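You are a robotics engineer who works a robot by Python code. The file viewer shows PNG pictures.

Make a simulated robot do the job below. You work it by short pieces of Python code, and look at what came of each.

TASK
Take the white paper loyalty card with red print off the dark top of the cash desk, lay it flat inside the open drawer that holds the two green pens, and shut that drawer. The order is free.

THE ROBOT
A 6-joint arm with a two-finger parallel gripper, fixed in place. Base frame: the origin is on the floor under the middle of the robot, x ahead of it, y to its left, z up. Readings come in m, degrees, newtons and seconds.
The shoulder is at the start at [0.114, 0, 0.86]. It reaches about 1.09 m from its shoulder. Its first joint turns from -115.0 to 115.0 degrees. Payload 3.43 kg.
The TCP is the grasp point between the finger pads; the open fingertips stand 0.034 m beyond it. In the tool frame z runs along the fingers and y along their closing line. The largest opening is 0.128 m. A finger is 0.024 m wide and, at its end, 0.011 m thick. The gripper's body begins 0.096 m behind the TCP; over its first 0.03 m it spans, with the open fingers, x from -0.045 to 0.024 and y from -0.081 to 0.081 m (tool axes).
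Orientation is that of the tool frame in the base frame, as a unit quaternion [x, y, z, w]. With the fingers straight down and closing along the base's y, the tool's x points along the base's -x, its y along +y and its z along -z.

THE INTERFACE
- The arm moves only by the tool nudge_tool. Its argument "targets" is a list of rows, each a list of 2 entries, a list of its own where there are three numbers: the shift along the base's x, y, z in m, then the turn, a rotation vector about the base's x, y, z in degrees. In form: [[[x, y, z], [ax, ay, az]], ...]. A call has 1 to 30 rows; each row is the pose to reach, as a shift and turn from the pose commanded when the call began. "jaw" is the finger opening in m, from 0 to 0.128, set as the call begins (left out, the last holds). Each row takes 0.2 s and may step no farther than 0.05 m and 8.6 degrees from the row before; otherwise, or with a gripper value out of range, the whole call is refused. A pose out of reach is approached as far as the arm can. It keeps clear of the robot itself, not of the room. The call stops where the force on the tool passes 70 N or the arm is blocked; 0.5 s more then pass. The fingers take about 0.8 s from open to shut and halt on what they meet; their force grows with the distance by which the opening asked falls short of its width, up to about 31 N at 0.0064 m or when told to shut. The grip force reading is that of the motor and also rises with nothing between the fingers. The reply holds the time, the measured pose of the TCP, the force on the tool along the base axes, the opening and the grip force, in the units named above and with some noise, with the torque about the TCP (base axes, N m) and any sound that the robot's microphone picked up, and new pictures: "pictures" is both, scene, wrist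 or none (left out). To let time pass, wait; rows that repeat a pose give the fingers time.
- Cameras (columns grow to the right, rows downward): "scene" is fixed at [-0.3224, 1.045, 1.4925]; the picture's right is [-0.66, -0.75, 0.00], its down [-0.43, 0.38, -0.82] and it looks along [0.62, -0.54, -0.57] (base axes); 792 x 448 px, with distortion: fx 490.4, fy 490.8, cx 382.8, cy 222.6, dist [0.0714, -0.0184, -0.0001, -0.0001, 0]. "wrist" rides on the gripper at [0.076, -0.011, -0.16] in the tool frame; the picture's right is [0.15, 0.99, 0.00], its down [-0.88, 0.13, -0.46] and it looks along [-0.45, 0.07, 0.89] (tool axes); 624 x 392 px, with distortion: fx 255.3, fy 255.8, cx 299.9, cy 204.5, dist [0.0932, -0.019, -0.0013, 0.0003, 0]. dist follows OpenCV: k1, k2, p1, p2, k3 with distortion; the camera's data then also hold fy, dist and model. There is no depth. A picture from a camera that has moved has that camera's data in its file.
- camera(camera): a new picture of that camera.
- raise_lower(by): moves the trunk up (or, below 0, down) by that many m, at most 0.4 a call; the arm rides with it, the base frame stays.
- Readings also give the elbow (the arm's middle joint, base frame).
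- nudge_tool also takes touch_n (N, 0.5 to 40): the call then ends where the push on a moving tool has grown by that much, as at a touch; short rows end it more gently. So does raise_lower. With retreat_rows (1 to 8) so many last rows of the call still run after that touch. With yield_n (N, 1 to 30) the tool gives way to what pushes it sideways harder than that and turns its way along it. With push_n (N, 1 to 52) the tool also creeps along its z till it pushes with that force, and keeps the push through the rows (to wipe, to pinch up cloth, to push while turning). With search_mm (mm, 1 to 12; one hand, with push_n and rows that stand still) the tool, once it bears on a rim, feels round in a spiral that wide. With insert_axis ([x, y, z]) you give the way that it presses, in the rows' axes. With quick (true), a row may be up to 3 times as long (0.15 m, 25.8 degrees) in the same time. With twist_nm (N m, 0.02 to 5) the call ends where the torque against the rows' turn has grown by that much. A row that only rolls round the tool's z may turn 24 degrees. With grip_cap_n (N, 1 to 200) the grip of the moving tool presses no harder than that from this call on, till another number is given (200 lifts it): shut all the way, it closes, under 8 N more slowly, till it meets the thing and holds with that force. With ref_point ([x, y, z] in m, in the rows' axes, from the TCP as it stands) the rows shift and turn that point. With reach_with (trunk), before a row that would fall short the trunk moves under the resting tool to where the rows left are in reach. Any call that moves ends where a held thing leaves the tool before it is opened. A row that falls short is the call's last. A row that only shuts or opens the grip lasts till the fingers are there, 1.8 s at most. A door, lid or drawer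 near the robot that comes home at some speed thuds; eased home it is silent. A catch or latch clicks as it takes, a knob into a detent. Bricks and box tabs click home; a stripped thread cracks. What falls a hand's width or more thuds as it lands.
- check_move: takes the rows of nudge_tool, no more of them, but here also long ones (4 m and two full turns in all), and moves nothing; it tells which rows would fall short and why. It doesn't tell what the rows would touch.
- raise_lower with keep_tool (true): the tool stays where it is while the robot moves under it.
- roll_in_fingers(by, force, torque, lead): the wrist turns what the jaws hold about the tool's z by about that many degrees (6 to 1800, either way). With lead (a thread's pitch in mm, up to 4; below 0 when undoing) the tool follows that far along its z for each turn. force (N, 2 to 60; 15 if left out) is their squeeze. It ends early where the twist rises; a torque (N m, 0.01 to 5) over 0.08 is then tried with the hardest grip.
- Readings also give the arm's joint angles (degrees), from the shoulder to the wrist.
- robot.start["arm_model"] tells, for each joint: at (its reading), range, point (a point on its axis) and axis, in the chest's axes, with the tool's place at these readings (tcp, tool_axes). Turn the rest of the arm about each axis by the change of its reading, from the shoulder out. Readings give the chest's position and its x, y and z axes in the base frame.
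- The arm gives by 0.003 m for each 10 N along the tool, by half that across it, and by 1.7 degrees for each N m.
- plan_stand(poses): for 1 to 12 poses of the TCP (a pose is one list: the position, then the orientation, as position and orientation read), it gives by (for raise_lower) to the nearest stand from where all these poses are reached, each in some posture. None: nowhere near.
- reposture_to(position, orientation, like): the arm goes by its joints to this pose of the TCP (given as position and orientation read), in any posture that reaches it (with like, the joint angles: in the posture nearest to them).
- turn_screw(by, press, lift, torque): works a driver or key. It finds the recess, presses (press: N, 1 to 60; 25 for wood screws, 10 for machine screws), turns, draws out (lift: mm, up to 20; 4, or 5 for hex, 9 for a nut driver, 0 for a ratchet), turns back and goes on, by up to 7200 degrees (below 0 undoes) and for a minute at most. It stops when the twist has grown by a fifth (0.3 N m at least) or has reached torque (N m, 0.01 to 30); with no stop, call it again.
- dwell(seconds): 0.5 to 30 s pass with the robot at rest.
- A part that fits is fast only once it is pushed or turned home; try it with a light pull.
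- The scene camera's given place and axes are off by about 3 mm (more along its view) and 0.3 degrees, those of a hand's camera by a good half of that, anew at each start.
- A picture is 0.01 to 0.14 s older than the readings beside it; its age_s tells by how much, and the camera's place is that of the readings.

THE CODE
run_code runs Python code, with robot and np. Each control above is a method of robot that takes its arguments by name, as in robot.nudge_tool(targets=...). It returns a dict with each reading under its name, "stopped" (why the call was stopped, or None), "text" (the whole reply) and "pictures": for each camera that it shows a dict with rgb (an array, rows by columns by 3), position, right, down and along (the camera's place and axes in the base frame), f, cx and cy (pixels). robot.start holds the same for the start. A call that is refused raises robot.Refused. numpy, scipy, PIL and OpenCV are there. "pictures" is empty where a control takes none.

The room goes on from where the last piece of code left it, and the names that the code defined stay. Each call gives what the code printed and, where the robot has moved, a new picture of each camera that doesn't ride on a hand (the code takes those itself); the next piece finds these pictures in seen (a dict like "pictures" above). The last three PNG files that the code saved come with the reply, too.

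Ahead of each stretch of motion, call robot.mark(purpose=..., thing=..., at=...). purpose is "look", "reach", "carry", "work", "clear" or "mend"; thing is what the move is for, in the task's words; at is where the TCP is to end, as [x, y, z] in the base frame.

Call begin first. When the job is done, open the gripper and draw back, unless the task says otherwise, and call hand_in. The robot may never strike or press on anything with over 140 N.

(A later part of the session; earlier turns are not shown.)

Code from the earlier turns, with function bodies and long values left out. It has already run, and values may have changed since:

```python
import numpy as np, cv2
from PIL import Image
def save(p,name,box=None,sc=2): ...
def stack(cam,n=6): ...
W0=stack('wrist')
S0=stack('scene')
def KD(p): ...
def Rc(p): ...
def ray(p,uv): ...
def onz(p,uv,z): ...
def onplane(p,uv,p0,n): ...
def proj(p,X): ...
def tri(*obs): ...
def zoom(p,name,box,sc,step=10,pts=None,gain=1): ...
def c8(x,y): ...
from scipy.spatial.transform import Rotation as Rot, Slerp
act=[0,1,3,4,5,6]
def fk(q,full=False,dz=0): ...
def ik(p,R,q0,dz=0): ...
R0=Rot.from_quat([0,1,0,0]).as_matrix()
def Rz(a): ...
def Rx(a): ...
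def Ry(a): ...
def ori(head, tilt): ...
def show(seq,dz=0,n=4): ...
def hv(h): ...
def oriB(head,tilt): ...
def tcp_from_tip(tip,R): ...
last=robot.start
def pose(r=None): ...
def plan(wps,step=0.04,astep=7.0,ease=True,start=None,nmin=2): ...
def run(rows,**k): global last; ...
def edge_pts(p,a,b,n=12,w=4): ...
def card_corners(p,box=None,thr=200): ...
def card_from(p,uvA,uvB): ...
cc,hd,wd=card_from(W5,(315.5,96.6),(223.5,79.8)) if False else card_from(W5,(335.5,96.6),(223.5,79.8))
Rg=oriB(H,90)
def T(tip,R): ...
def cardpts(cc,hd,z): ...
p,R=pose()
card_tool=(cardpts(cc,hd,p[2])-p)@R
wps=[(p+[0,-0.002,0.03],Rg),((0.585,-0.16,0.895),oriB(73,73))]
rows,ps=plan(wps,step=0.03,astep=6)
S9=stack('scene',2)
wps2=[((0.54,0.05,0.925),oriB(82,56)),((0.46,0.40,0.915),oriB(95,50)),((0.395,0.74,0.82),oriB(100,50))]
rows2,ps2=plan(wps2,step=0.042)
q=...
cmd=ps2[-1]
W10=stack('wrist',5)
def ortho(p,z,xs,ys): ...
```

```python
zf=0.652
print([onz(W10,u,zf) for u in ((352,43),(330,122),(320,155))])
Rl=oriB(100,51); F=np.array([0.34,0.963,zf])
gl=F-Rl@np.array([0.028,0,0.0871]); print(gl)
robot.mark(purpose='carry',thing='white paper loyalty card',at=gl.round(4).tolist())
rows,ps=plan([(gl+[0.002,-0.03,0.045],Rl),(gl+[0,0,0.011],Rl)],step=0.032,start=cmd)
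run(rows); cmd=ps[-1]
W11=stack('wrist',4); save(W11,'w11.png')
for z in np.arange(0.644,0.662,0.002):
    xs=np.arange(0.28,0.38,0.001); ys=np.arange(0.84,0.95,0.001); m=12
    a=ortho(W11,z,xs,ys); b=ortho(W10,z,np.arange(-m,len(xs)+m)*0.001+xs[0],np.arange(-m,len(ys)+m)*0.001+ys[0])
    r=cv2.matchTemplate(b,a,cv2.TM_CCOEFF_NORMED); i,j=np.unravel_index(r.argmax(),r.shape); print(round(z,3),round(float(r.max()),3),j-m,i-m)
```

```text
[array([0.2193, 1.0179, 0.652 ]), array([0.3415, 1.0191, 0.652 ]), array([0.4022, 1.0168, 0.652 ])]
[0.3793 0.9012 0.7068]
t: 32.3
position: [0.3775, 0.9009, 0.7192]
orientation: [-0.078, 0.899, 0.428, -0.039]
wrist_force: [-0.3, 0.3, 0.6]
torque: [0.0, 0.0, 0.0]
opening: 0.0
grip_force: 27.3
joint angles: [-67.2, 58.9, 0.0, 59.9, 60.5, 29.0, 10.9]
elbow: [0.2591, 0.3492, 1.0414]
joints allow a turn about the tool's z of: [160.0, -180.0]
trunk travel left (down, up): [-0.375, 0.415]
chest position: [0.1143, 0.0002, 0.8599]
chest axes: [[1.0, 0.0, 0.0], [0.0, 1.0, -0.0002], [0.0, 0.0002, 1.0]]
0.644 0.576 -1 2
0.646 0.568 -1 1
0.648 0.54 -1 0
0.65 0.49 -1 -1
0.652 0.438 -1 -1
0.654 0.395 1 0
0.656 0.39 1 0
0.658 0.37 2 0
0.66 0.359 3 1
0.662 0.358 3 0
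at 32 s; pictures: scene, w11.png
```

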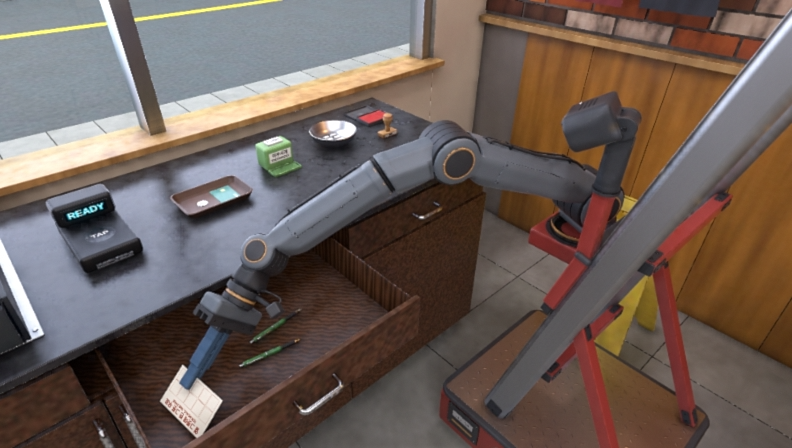

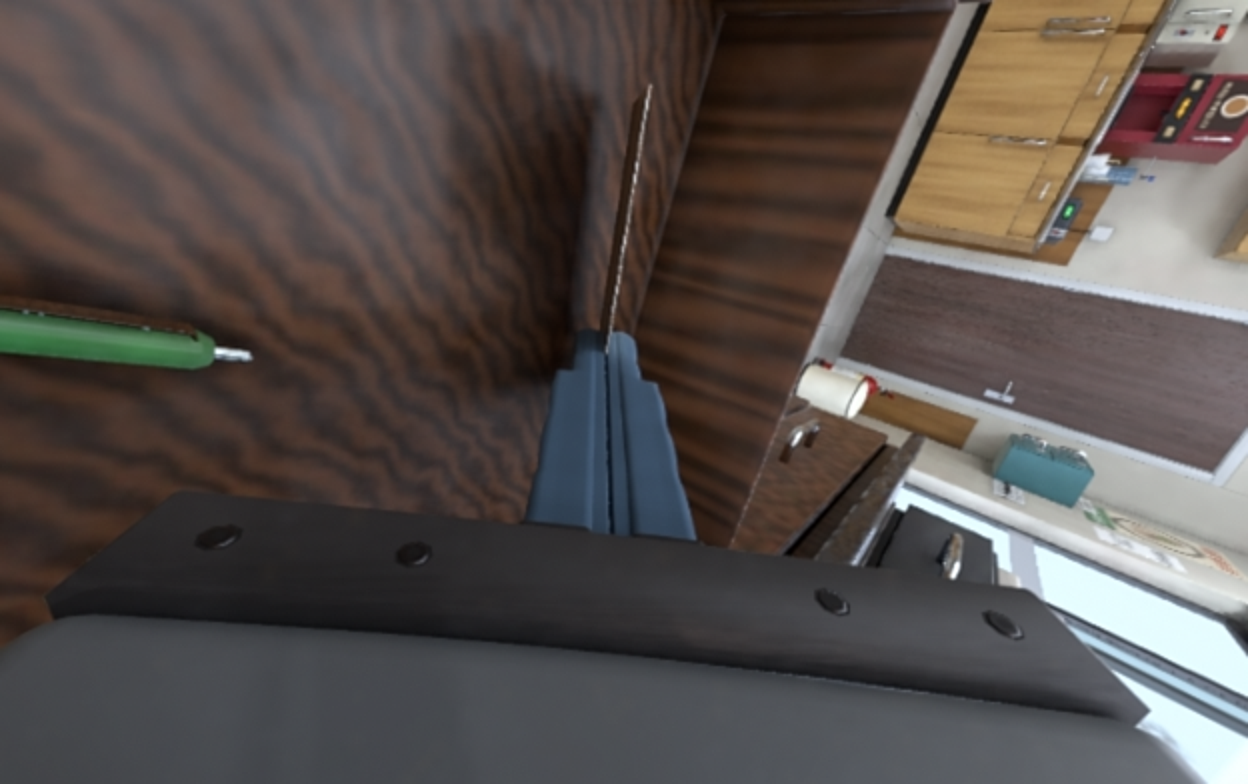

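```python
print('pen end',tri((W10,(242.5,132.8)),(W11,(125,177.5))))
print('corner',tri((W10,(352,43)),(W11,(360.5,6))))
for z in np.arange(0.636,0.658,0.002):
    xs=np.arange(0.30,0.365,0.001); ys=np.arange(0.80,0.90,0.001); m=10
    a=ortho(W11,z,xs,ys); b=ortho(W10,z,np.arange(-m,len(xs)+m)*0.001+xs[0],np.arange(-m,len(ys)+m)*0.001+ys[0])
    r=cv2.matchTemplate(b,a,cv2.TM_CCOEFF_NORMED); i,j=np.unravel_index(r.argmax(),r.shape); print(round(z,3),round(float(r.max()),3),j-m,i-m,round(float(r[m,m]),3))
p,R=pose(); print(card_tool@R.T+p)
```

```text
pen end (array([0.3817, 0.8206, 0.6573]), [0.0003, 0.0003])
corner (array([0.2162, 1.0284, 0.6452]), [0.0002, 0.0002])
0.636 0.532 -2 5 -0.312
0.638 0.536 -2 4 -0.227
0.64 0.541 -1 4 -0.103
0.642 0.547 -1 3 0.049
0.644 0.55 -1 2 0.21
0.646 0.551 -1 2 0.358
0.648 0.555 -1 1 0.474
0.65 0.557 -1 0 0.54
0.652 0.557 -1 -1 0.546
0.654 0.553 -1 -2 0.487
0.656 0.546 -1 -3 0.372
0.658 0.535 -1 -4 0.218
[[0.2757 0.9523 0.6647]
 [0.2856 0.8941 0.7125]
 [0.4108 0.915  0.7123]
 [0.401  0.9732 0.6645]]
at 32 s; pictures: none, as the robot has not moved
```

```python
run([[[0,0,-z],[0,0,0]] for z in (0.004,0.008,0.0105,0.012,0.0135,0.0145,0.0155)],touch_n=1.5)
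W12=stack('wrist',3); zoom(W12,'a.png',(240,0,400,220),5,20,gain=1.6)
p,R=pose(); print(card_tool@R.T+p)
```

```text
t: 34.1
position: [0.3785, 0.9011, 0.7052]
orientation: [-0.077, 0.9, 0.428, -0.038]
wrist_force: [0.3, -1.1, 0.8]
torque: [-0.03, -0.01, 0.01]
opening: 0.0
grip_force: 27.0
joint angles: [-67.1, 59.9, 0.0, 59.7, 62.0, 28.6, 9.2]
elbow: [0.262, 0.355, 1.0357]
joints allow a turn about the tool's z of: [160.0, -180.0]
trunk travel left (down, up): [-0.375, 0.415]
chest position: [0.1143, 0.0002, 0.8599]
chest axes: [[1.0, 0.0, 0.0], [0.0, 1.0, -0.0002], [0.0, 0.0002, 1.0]]
stopped in row 7: the force on the tool changed by as much as was asked; the commanded pose now lies on the row's line, as far along as the tool got
[[0.2769 0.9527 0.6505]
 [0.2866 0.8945 0.6984]
 [0.4119 0.9151 0.6983]
 [0.4023 0.9733 0.6504]]
at 34 s; pictures: scene, a.png
```

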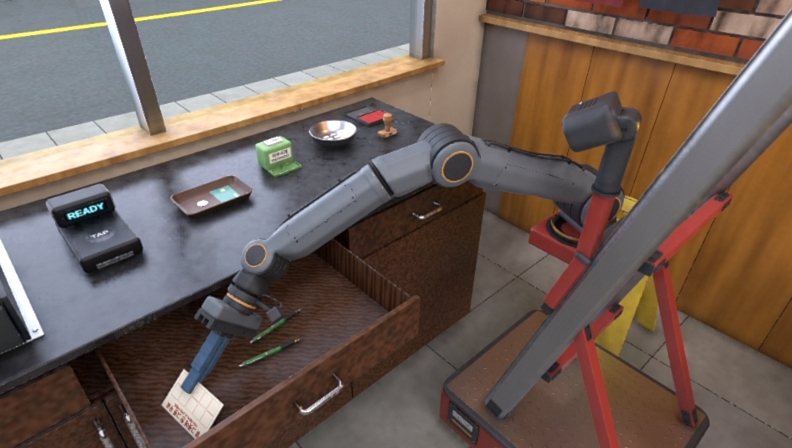

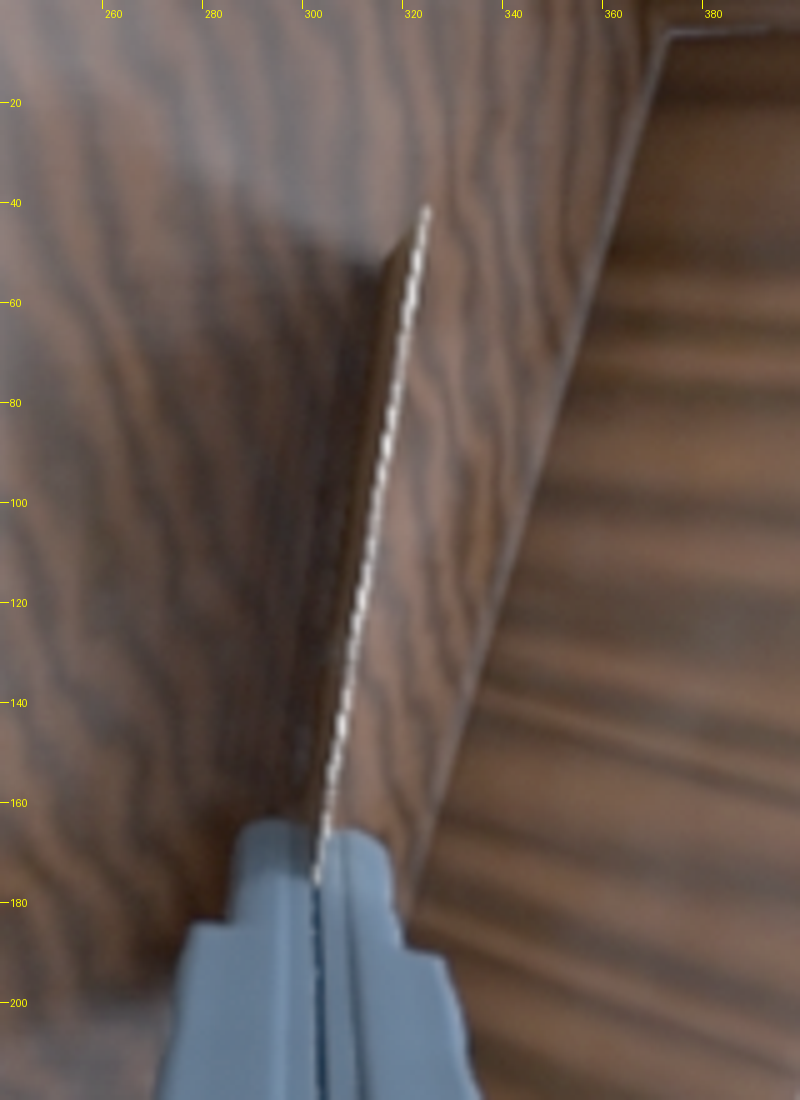

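```python
p,R=pose(); Pt=np.array([0,-0.012,0.034]); P0=p+R@Pt; b=-hv(100); print(P0)
def at_pad(back,h,tilt,head=100):
    RR=oriB(head,tilt); P=np.r_[(P0+b*back)[:2],0.6505+h]; return (P-RR@Pt,RR)
seq=[(p,R)]*3+[at_pad(*a) for a in ((0.004,0.021,50),(0.010,0.018,48),(0.017,0.016,45),(0.024,0.015,42),(0.031,0.015,39),(0.039,0.018,36),(0.047,0.030,33),(0.055,0.055,29),(0.062,0.085,25),(0.067,0.108,22),(0.069,0.118,21))]
rows=[[(a-p).round(5).tolist(),Rot.from_matrix(B@R.T).as_rotvec(degrees=True).round(3).tolist()] for a,B in seq]
print(robot.check_move(targets=rows)['text'])
robot.mark(purpose='clear',thing='white paper loyalty card',at=seq[-1][0].round(4).tolist())
run(rows,jaw=0.024); cmd=seq[-1]
W13=stack('wrist',3); save(W13,'w13.png')
S13=stack('scene',3); zoom(S13,'c.png',(80,260,440,448),4,20,gain=1.3)
```

```text
[0.3752 0.9196 0.6744]
every row is in reach
t: 37.9
position: [0.3886, 0.8503, 0.8026]
orientation: [-0.086, 0.979, 0.182, -0.016]
wrist_force: [-0.4, -0.4, -0.1]
torque: [0.01, 0.03, -0.01]
opening: 0.024
grip_force: 0.1
joint angles: [-69.1, 63.4, 0.0, 28.7, 11.3, 70.1, 56.9]
elbow: [0.2527, 0.3695, 1.0105]
joints allow a turn about the tool's z of: [110.0, -230.0]
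trunk travel left (down, up): [-0.375, 0.415]
chest position: [0.1143, 0.0002, 0.8599]
chest axes: [[1.0, 0.0, 0.0], [0.0, 1.0, -0.0002], [0.0, 0.0002, 1.0]]
at 38 s; pictures: scene, w13.png, c.png
```

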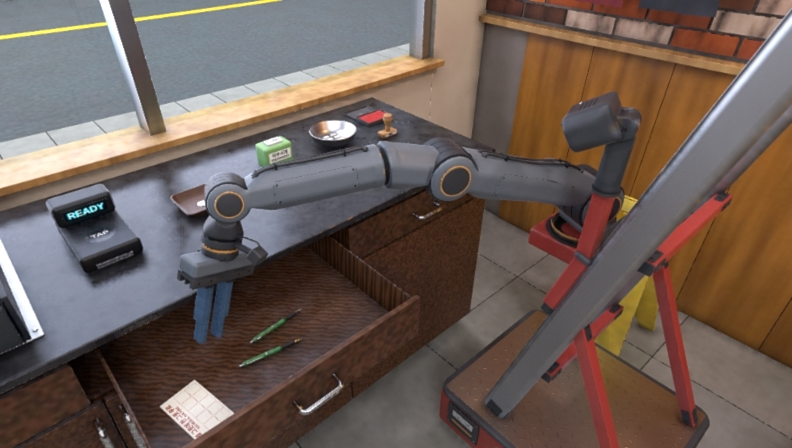

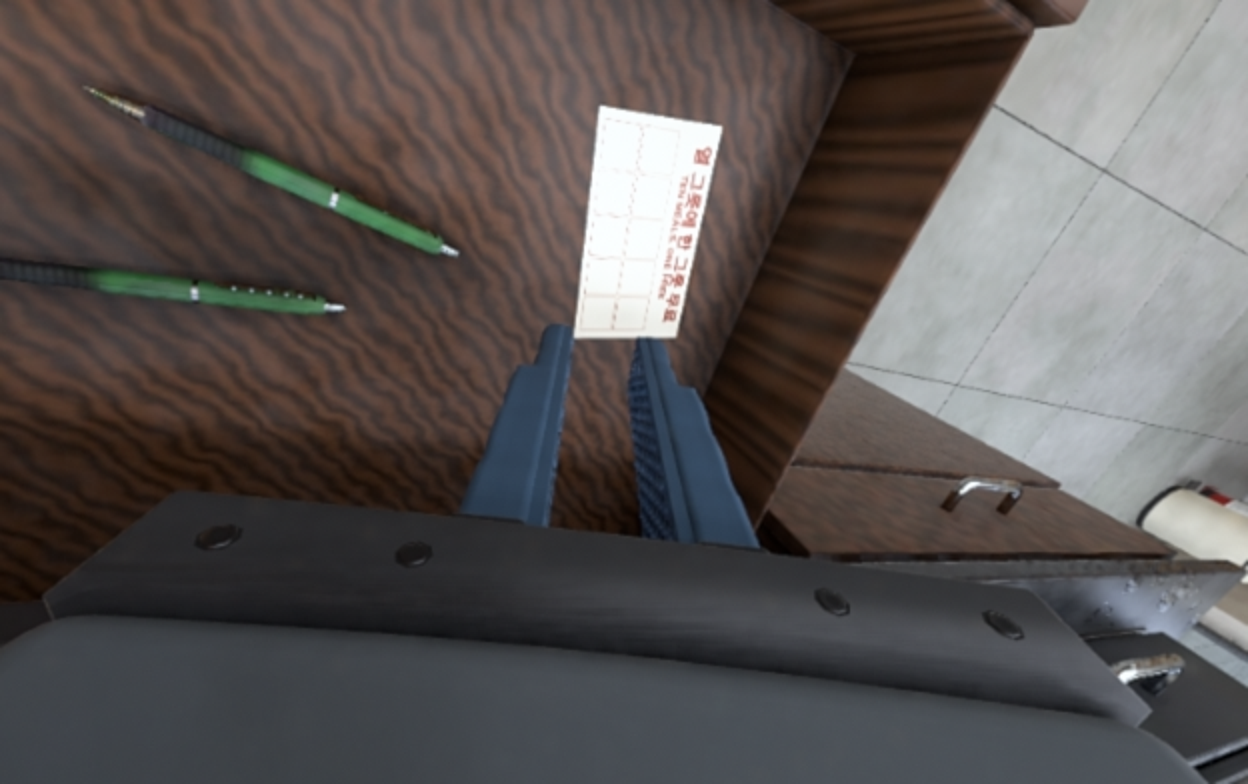

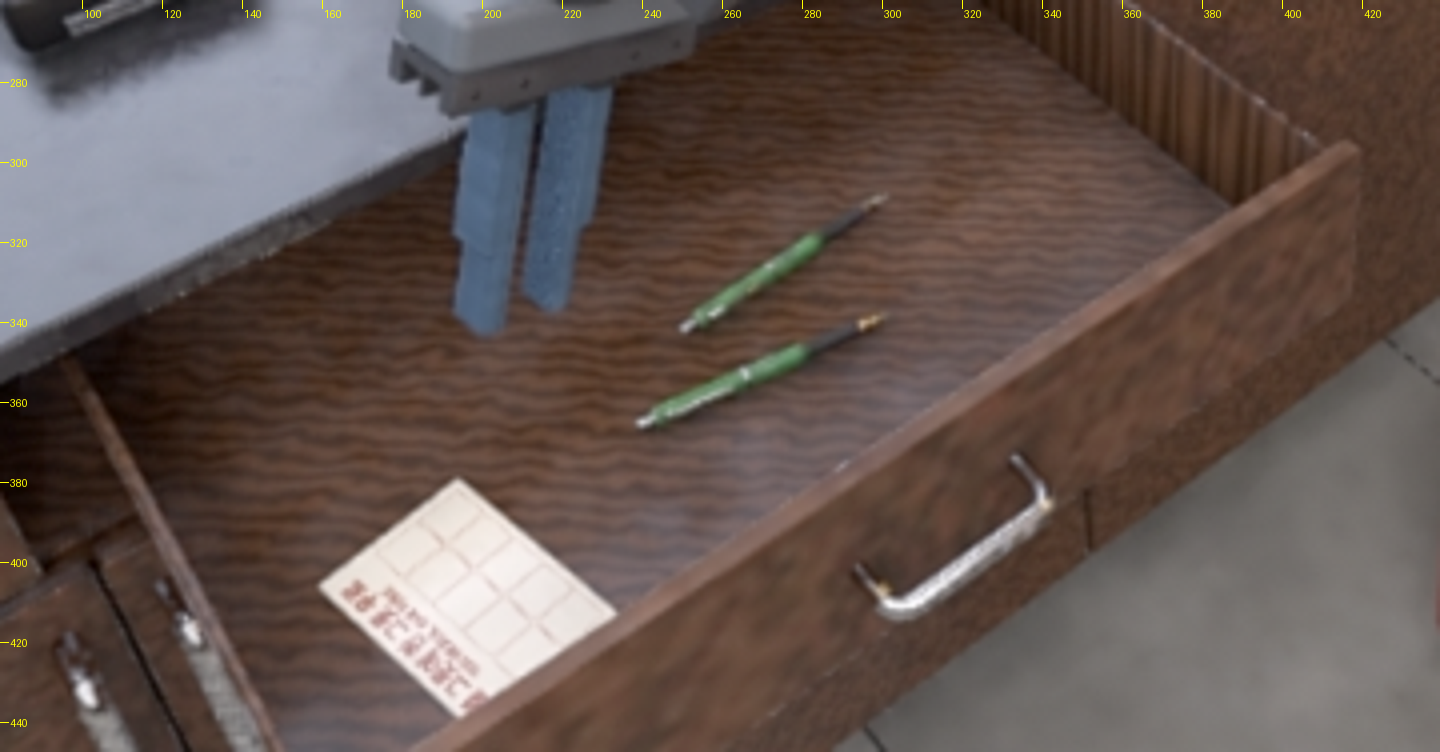

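```python
Cq=np.array([onz(W13,u,0.651) for u in ((300,52.5),(361,62.5),(337.5,168.5),(286.5,168.5))]); print(Cq,[round(np.linalg.norm(Cq[i]-Cq[i-1]),4) for i in range(4)])
print('neighbour handle',onz(S0,(421,216.5),0.705),onz(W0,(158,163),0.705),onz(W0,(135,158.5),0.705),onz(W13,(494,242),0.705),'own',onz(W0,(517,21),0.705),onz(S0,(322,399.5),0.705))
Rp=Ry(-20)@R0
gp=np.array([0.1487,0.752,0.716])
robot.mark(purpose='reach',thing='open drawer that holds the two green pens',at=gp.tolist())
wps=[((0.30,0.80,0.835),Ry(-8)@oriB(96,12)),((0.185,0.762,0.83),Ry(-16)@oriB(92,3)),((0.125,0.752,0.775),Rp),((0.130,0.752,0.716),Rp)]
rows,ps=plan(wps,step=0.036,start=cmd)
ck=robot.check_move(targets=rows)['text']; print(len(rows),ck)
print(np.array([a+B@[0,0,0.034] for a,B in ps]))
assert ck.startswith('every row')
run(rows); cmd=ps[-1]
W14=stack('wrist',3); save(W14,'w14.png')
```

```text
[[0.2923 0.8783 0.651 ]
 [0.2777 0.9528 0.651 ]
 [0.4036 0.9764 0.651 ]
 [0.4175 0.9014 0.651 ]] [np.float64(0.1274), np.float64(0.076), np.float64(0.1281), np.float64(0.0763)]
neighbour handle [0.4768 0.1921 0.705 ] [0.4688 0.1923 0.705 ] [0.4665 0.1519 0.705 ] [0.4688 1.3311 0.705 ] own [0.1688 0.7492 0.705 ] [0.1734 0.756  0.705 ]
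13 would fall short: row 8, 9, 10, 11, 12, 13 (row 8: the arm would meet the robot's body; short by 0.028 m and 3.0 degrees; another posture of the arm reaches the last pose; with reach_with the robot looks for a place from which the rows are in reach)
[[0.3773 0.8562 0.7774]
 [0.3601 0.8427 0.7867]
 [0.3345 0.8249 0.7971]
 [0.3078 0.8091 0.8019]
 [0.2785 0.795  0.8016]
 [0.247  0.7818 0.8007]
 [0.2162 0.7705 0.7991]
 [0.1883 0.7624 0.7962]
 [0.1576 0.7562 0.7781]
 [0.1375 0.7523 0.7499]
 [0.137  0.752  0.7206]
 [0.1393 0.752  0.6963]
 [0.1416 0.752  0.6841]]
Traceback (most recent call last):
  File "code26", line 11, in <module>
    assert ck.startswith('every row')
           ~~~~~~~~~~~~~^^^^^^^^^^^^^
AssertionError
at 38 s; pictures: scene
```

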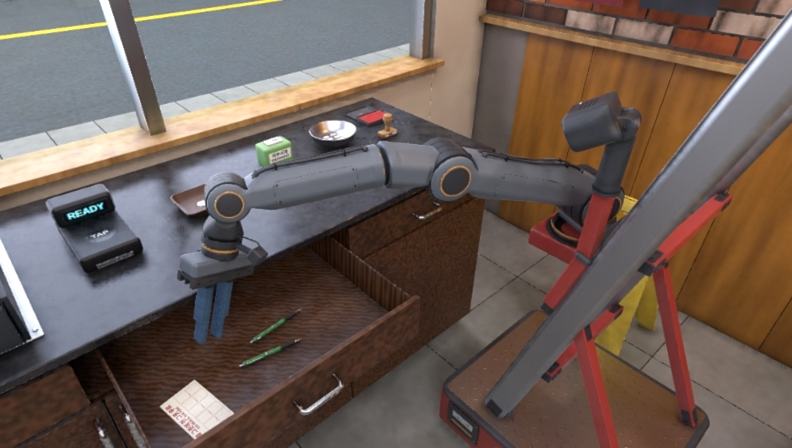

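```python
bar=np.array([0.171,0.752,0.705])
def on_bar(x,t,gap=0):
    RR=Ry(-t)@R0; c=np.array([x,bar[1],bar[2]])+RR[:,0]*0.006
    return (c-RR@np.array([-0.012,0,0.018])-[gap,0,0],RR)
for t in (0,-4,-8,-12):
    a,RR=on_bar(bar[0],t,0.014)
    wps=[((0.30,0.80,0.835),Ry(-t*.4)@oriB(96,12)),((0.195,0.762,0.832),Ry(-t*.8)@oriB(92,3)),((a[0]-0.004,0.752,0.785),RR),(a,RR)]
    rows,ps=plan(wps,step=0.036,start=cmd)
    print(t,a,len(rows),robot.check_move(targets=rows)['text'],ik(a,RR,last['joint angles'])[0].round(1))
```

```text
0 [0.139 0.752 0.723] 12 every row is in reach [-88.1  50.2   0.   62.4   0.   67.4  88.1]
-4 [0.1403 0.752  0.7242] 12 every row is in reach [-86.7  50.3   0.   62.1   4.3  67.9  85. ]
-8 [0.1417 0.752  0.7253] 12 every row is in reach [-85.3  50.6   0.   61.7   8.6  68.6  82.1]
-12 [0.1431 0.752  0.7263] 12 every row is in reach [-83.8  51.    0.   61.3  12.7  69.6  79.2]
at 38 s; pictures: scene
```

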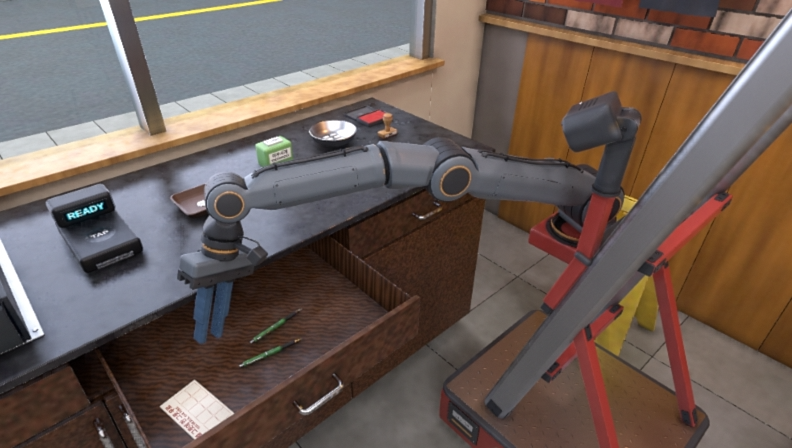

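```python
t=-4; a,RR=on_bar(bar[0],t,0.014)
wps=[((0.30,0.80,0.835),Ry(-t*.4)@oriB(96,12)),((0.195,0.762,0.832),Ry(-t*.8)@oriB(92,3)),((a[0]-0.004,0.752,0.785),RR),(a,RR)]
rows,ps=plan(wps,step=0.036,start=cmd)
robot.mark(purpose='reach',thing='open drawer that holds the two green pens',at=a.round(4).tolist())
run(rows); cmd=ps[-1]
W14=stack('wrist',3); save(W14,'w14.png')
```

```text
t: 40.7
position: [0.1393, 0.7526, 0.7254]
orientation: [0.0, 0.999, 0.0, -0.035]
wrist_force: [0.2, 0.4, -0.6]
torque: [0.01, -0.01, 0.01]
opening: 0.024
grip_force: 0.0
joint angles: [-86.6, 50.2, 0.0, 62.3, 4.4, 67.8, 85.0]
elbow: [0.1317, 0.3494, 1.0961]
joints allow a turn about the tool's z of: [80.0, -250.0]
trunk travel left (down, up): [-0.375, 0.415]
chest position: [0.1143, 0.0002, 0.86]
chest axes: [[1.0, 0.0, 0.0], [0.0, 1.0, -0.0002], [0.0, 0.0002, 1.0]]
at 41 s; pictures: scene, w14.png
```

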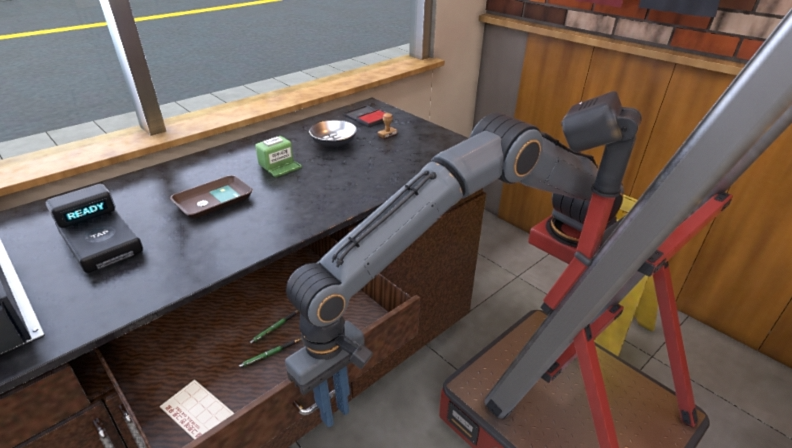

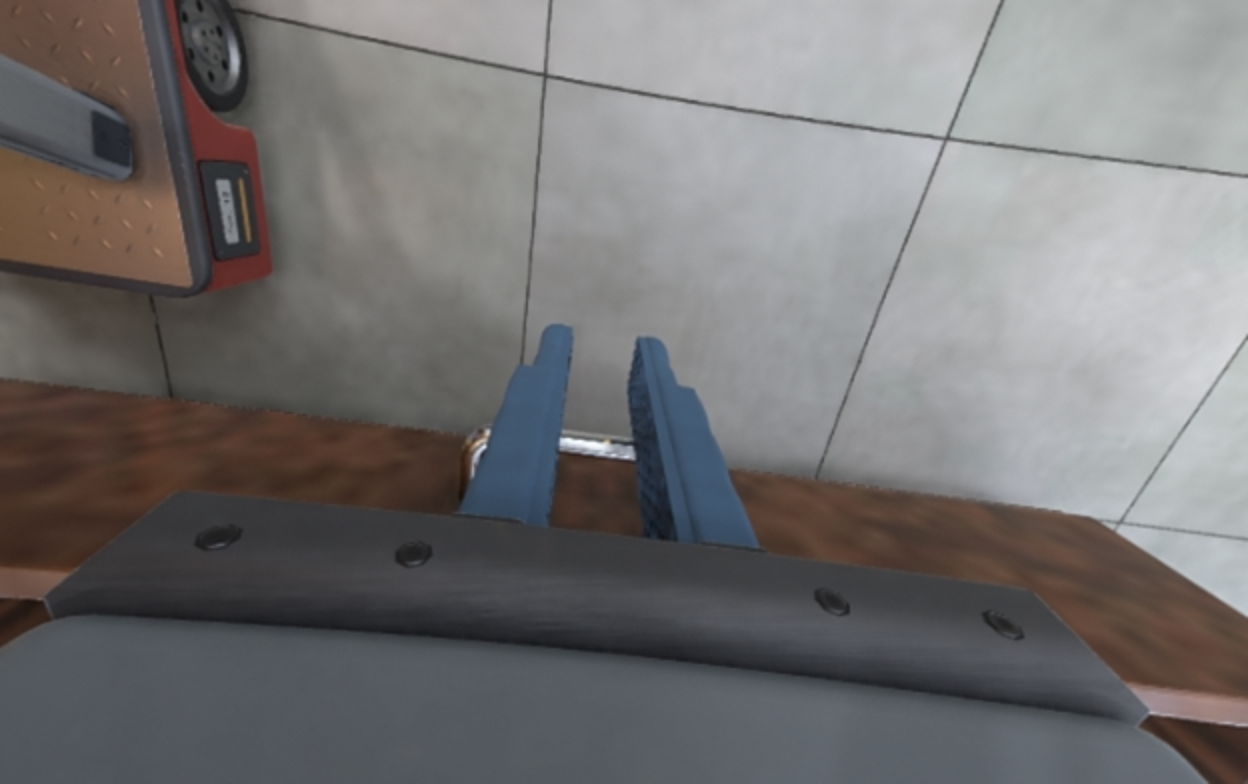

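```python
print(onz(W14,(298,222.5),0.705),tri((W14,(298,222.5)),(S0,(322,399.5))))
x0=bar[0]-0.014; x1=0.448
w=np.array([.2,.28,.32,.4,.6,.8,1,1,1,1,1,1,1,1,.9,.75,.55,.35,.2]); s=np.cumsum(w)/w.sum()
ps=[on_bar(x0+(x1-x0)*k,-4+26*np.clip((k-0.05)/0.85,0,1)) for k in s]
rows=[[(a-cmd[0]).round(5).tolist(),Rot.from_matrix(B@cmd[1].T).as_rotvec(degrees=True).round(3).tolist()] for a,B in ps]
ck=robot.check_move(targets=rows)['text']; print(ck); assert ck.startswith('every row')
robot.mark(purpose='work',thing='open drawer that holds the two green pens',at=on_bar(0.47,22)[0].round(4).tolist())
run(rows); cmd=ps[-1]
W15=stack('wrist',3); save(W15,'w15.png')
```

```text
[0.1687 0.7562 0.705 ] (array([0.1698, 0.7566, 0.7071]), [0.002, 0.002])
every row is in reach
t: 44.9
position: [0.4236, 0.7525, 0.7139]
orientation: [-0.002, 0.982, 0.0, 0.189]
wrist_force: [-2.4, 1.1, -1.6]
torque: [-0.04, 0.12, 0.03]
opening: 0.0243
grip_force: 0.4
joint angles: [-73.9, 56.8, 0.0, 53.6, -23.2, 64.9, 82.7]
elbow: [0.2192, 0.3587, 1.0559]
joints allow a turn about the tool's z of: [90.0, -250.0]
trunk travel left (down, up): [-0.375, 0.415]
chest position: [0.1143, 0.0003, 0.8599]
chest axes: [[1.0, 0.0001, 0.0], [-0.0001, 1.0, -0.0003], [0.0, 0.0003, 1.0]]
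at 45 s; pictures: scene, w15.png
```

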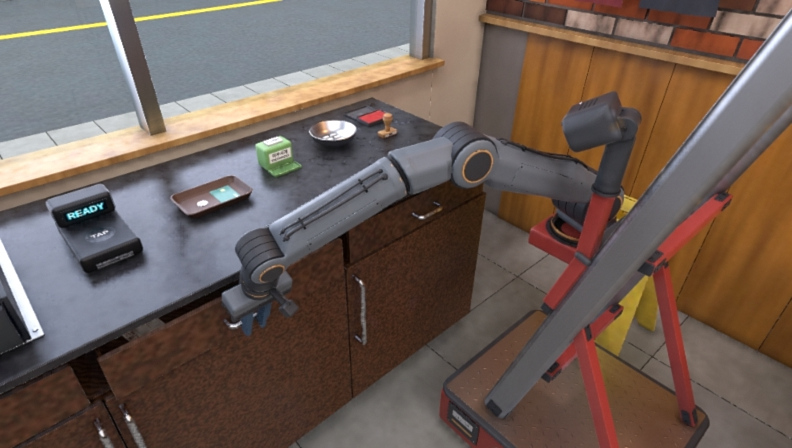

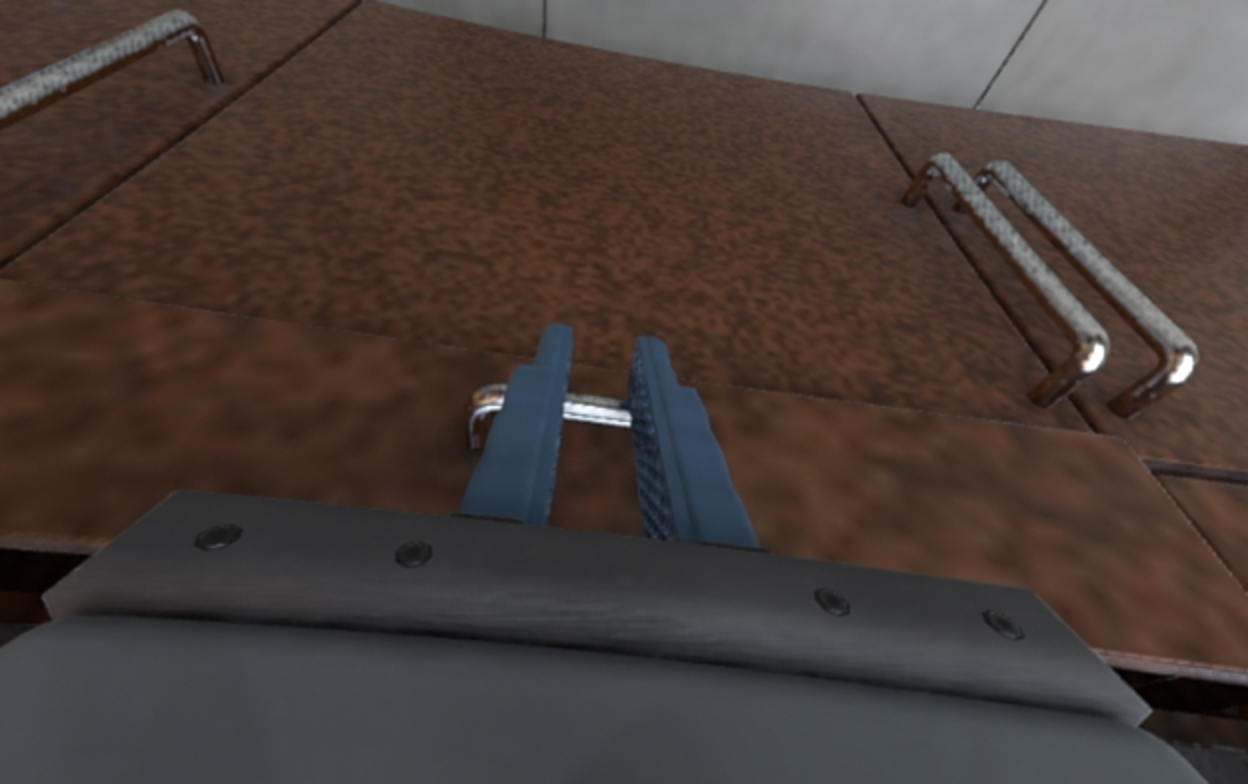

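```python
rows=[[[round(x,4),0,0],[0,0,0]] for x in np.r_[np.arange(0.004,0.0201,0.004),np.arange(0.0225,0.042,0.0025)]]
run(rows,touch_n=8)
W16=stack('wrist',3); save(W16,'w16.png')
```

```text
t: 47.2
position: [0.4483, 0.7508, 0.7144]
orientation: [-0.004, 0.982, 0.0, 0.188]
wrist_force: [-5.3, -0.4, -0.2]
torque: [-0.03, 0.07, 0.04]
opening: 0.0239
grip_force: 0.0
joint angles: [-72.1, 58.2, 0.0, 50.9, -22.6, 65.6, 80.1]
elbow: [0.2326, 0.3621, 1.0457]
joints allow a turn about the tool's z of: [90.0, -250.0]
trunk travel left (down, up): [-0.375, 0.415]
chest position: [0.1143, 0.0002, 0.86]
chest axes: [[1.0, 0.0, 0.0001], [0.0, 1.0, -0.0002], [-0.0001, 0.0002, 1.0]]
heard: thud
stopped in row 9: the force on the tool changed by as much as was asked; the commanded pose now lies on the row's line, as far along as the tool got
at 47 s; pictures: scene, w16.png
```

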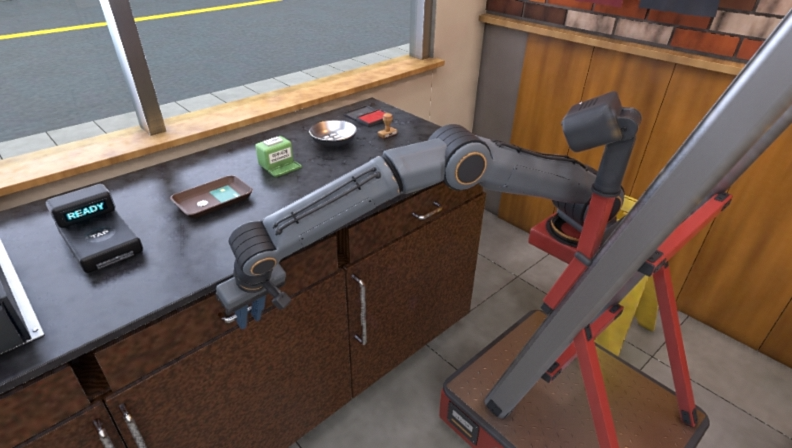

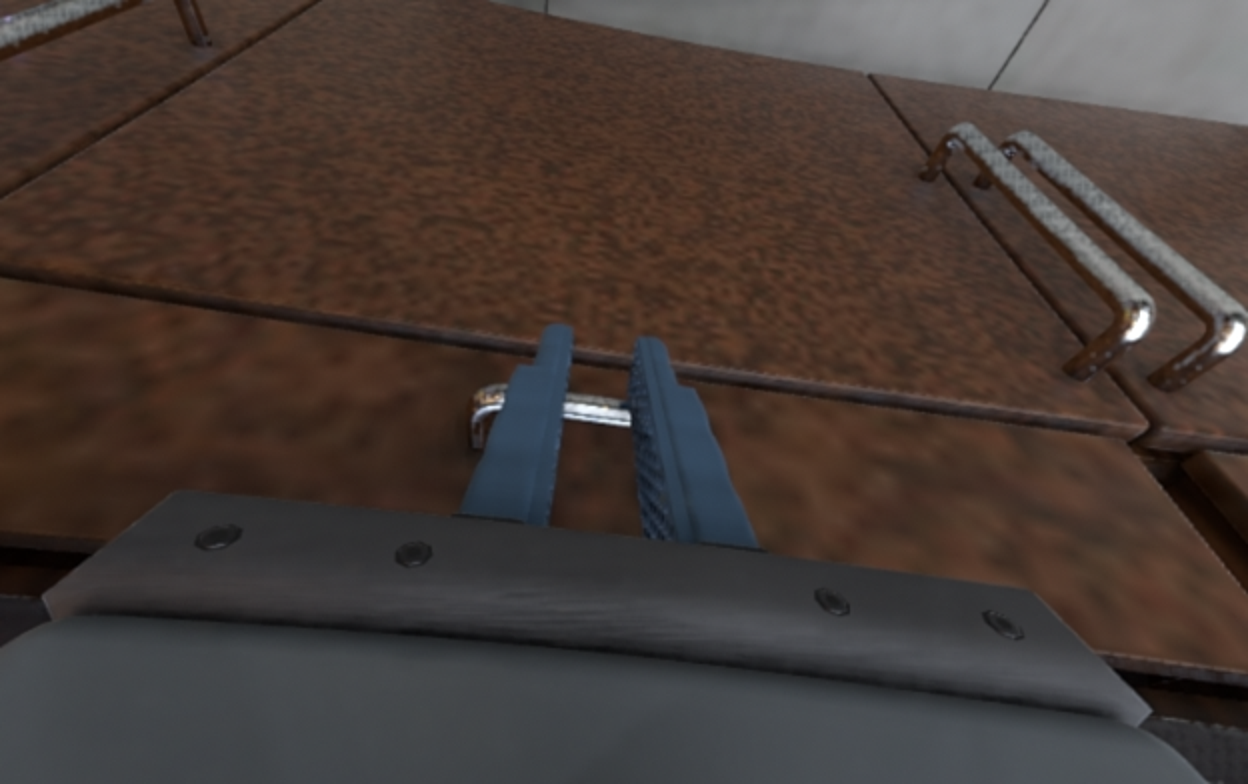

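```python
print('bar',onz(W16,(298,204.5),0.705))
p,R=pose()
end=np.array([0.31,0.73,0.84])
robot.mark(purpose='clear',thing='open drawer that holds the two green pens',at=end.tolist())
rows,ps=plan([(p+[-0.05,0,0.01],R),(end,Ry(-12)@R0)],step=0.035)
ck=robot.check_move(targets=rows)['text']; print(ck); assert ck.startswith('every row')
run(rows,jaw=0.128)
W17=stack('wrist',3); save(W17,'w17.png'); S17=stack('scene',4); save(S17,'s17.png')
dif=np.abs(S17['rgb'].astype(int)-S0['rgb'].astype(int)).max(2); Image.fromarray(np.clip(dif*3,0,255).astype(np.uint8)).save('d.png')
```

```text
bar [0.4658 0.7533 0.705 ]
every row is in reach
t: 49.2
position: [0.3111, 0.7302, 0.8386]
orientation: [0.003, 0.994, 0.001, 0.106]
wrist_force: [0.2, -0.1, -0.7]
torque: [-0.03, 0.0, -0.04]
opening: 0.1276
grip_force: 0.1
joint angles: [-78.8, 44.7, 0.0, 57.0, -12.3, 76.2, 81.8]
elbow: [0.1755, 0.3183, 1.131]
joints allow a turn about the tool's z of: [90.0, -250.0]
trunk travel left (down, up): [-0.375, 0.415]
chest position: [0.1143, 0.0002, 0.8599]
chest axes: [[1.0, 0.0, 0.0], [0.0, 1.0, -0.0002], [0.0, 0.0002, 1.0]]
at 49 s; pictures: scene, w17.png, s17.png, d.png
```

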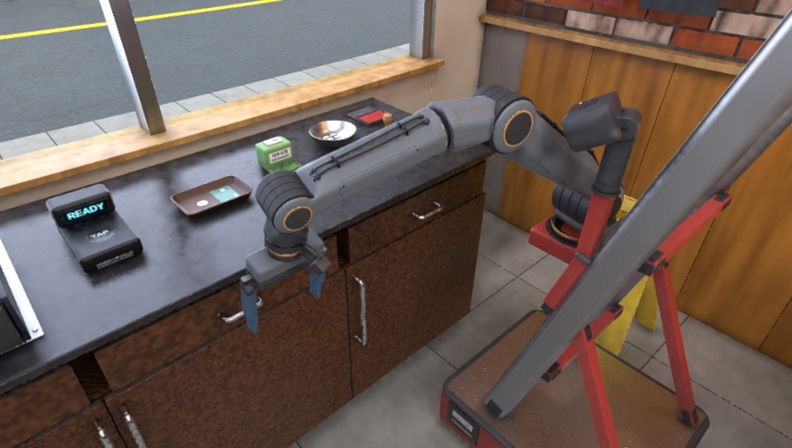

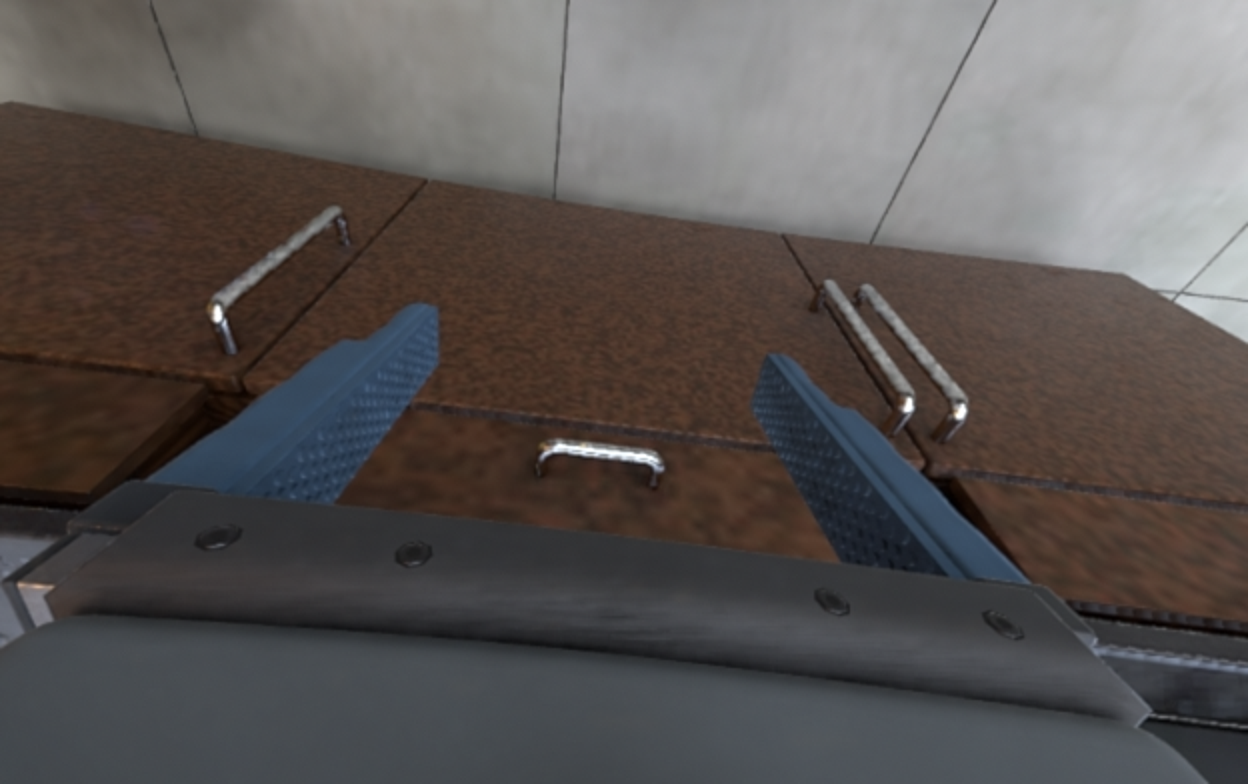

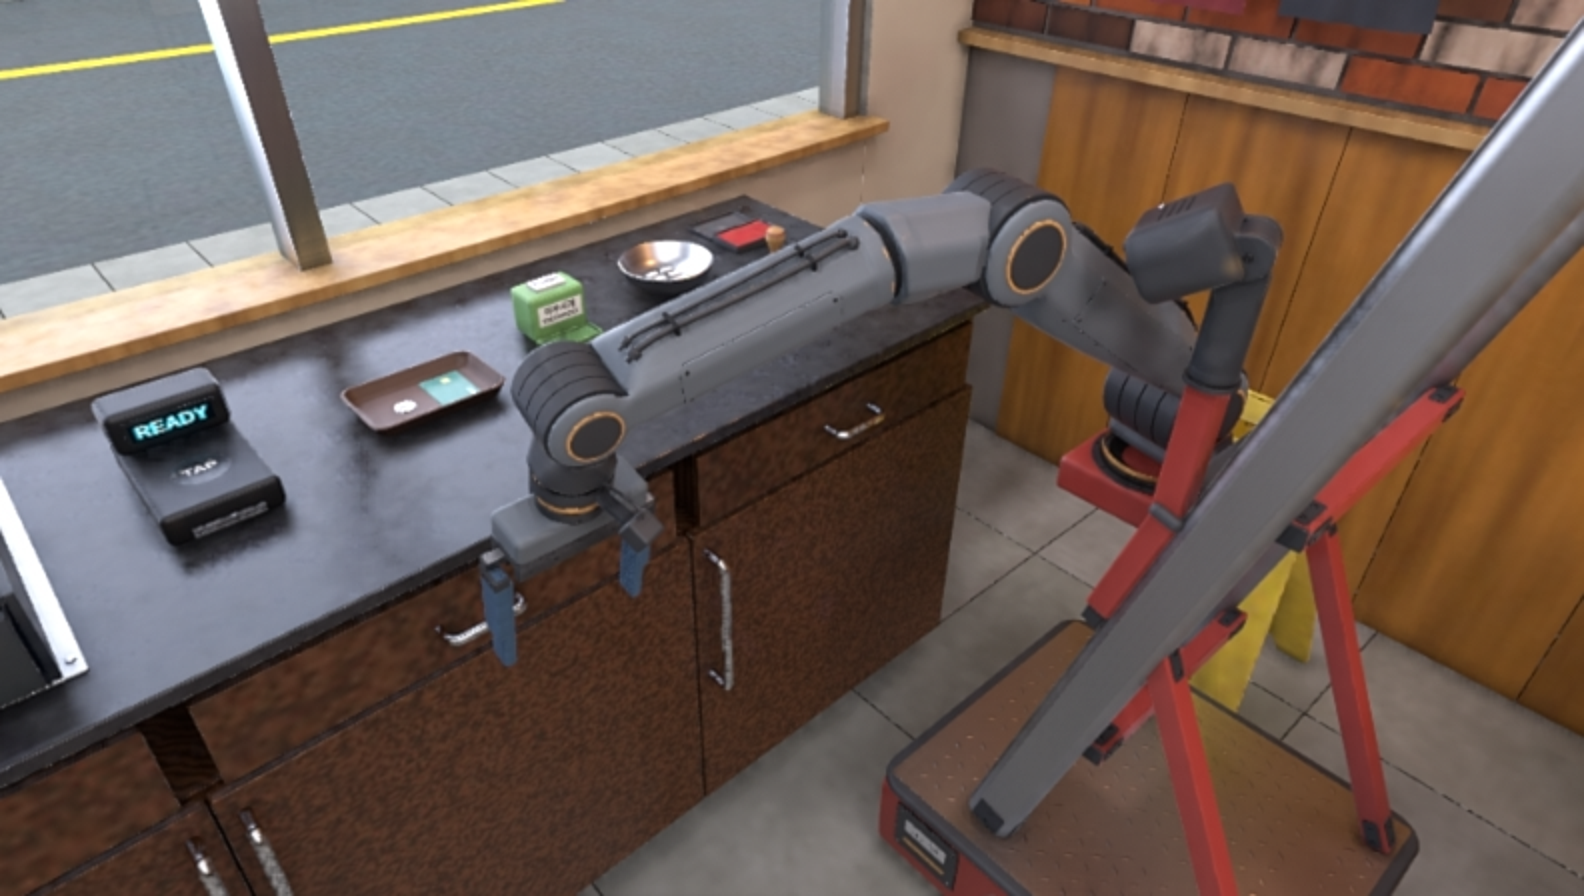

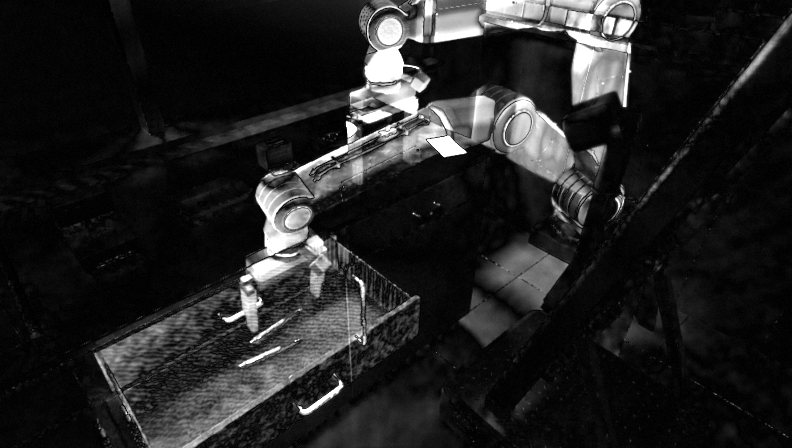

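```python
print('handles',onz(S17,(228,319.5),0.705),onz(S17,(421,216.5),0.705),'wrist',onz(W17,(300,225),0.705))
print('front bottom corners',[onz(S17,u,0.645) for u in ((111.5,391),(89.5,402.5),(350,263))])
zoom(S17,'a.png',(40,290,280,430),5,20,gain=1.6)
```

```text
handles [0.473  0.7911 0.705 ] [0.4768 0.1921 0.705 ] wrist [0.4635 0.7495 0.705 ]
front bottom corners [array([0.509 , 1.0314, 0.645 ]), array([0.51  , 1.0705, 0.645 ]), array([0.5065, 0.4304, 0.645 ])]
at 49 s; pictures: a.png
```

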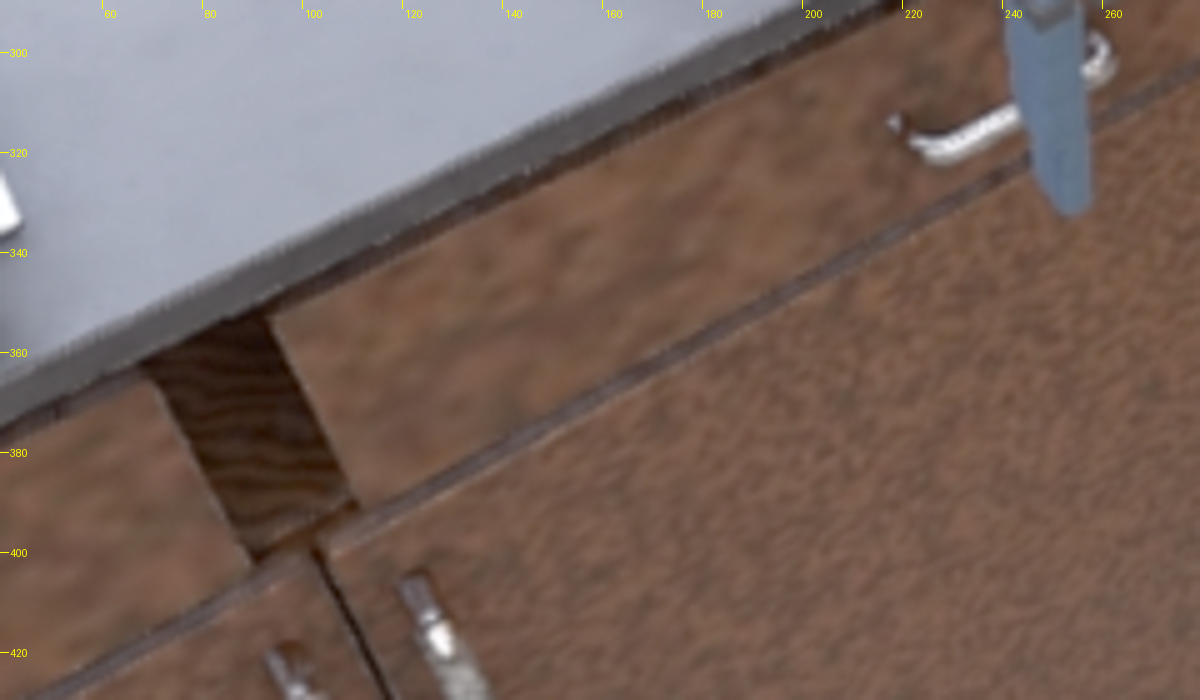

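Request:
hand_in()

```text
Handed in.
```

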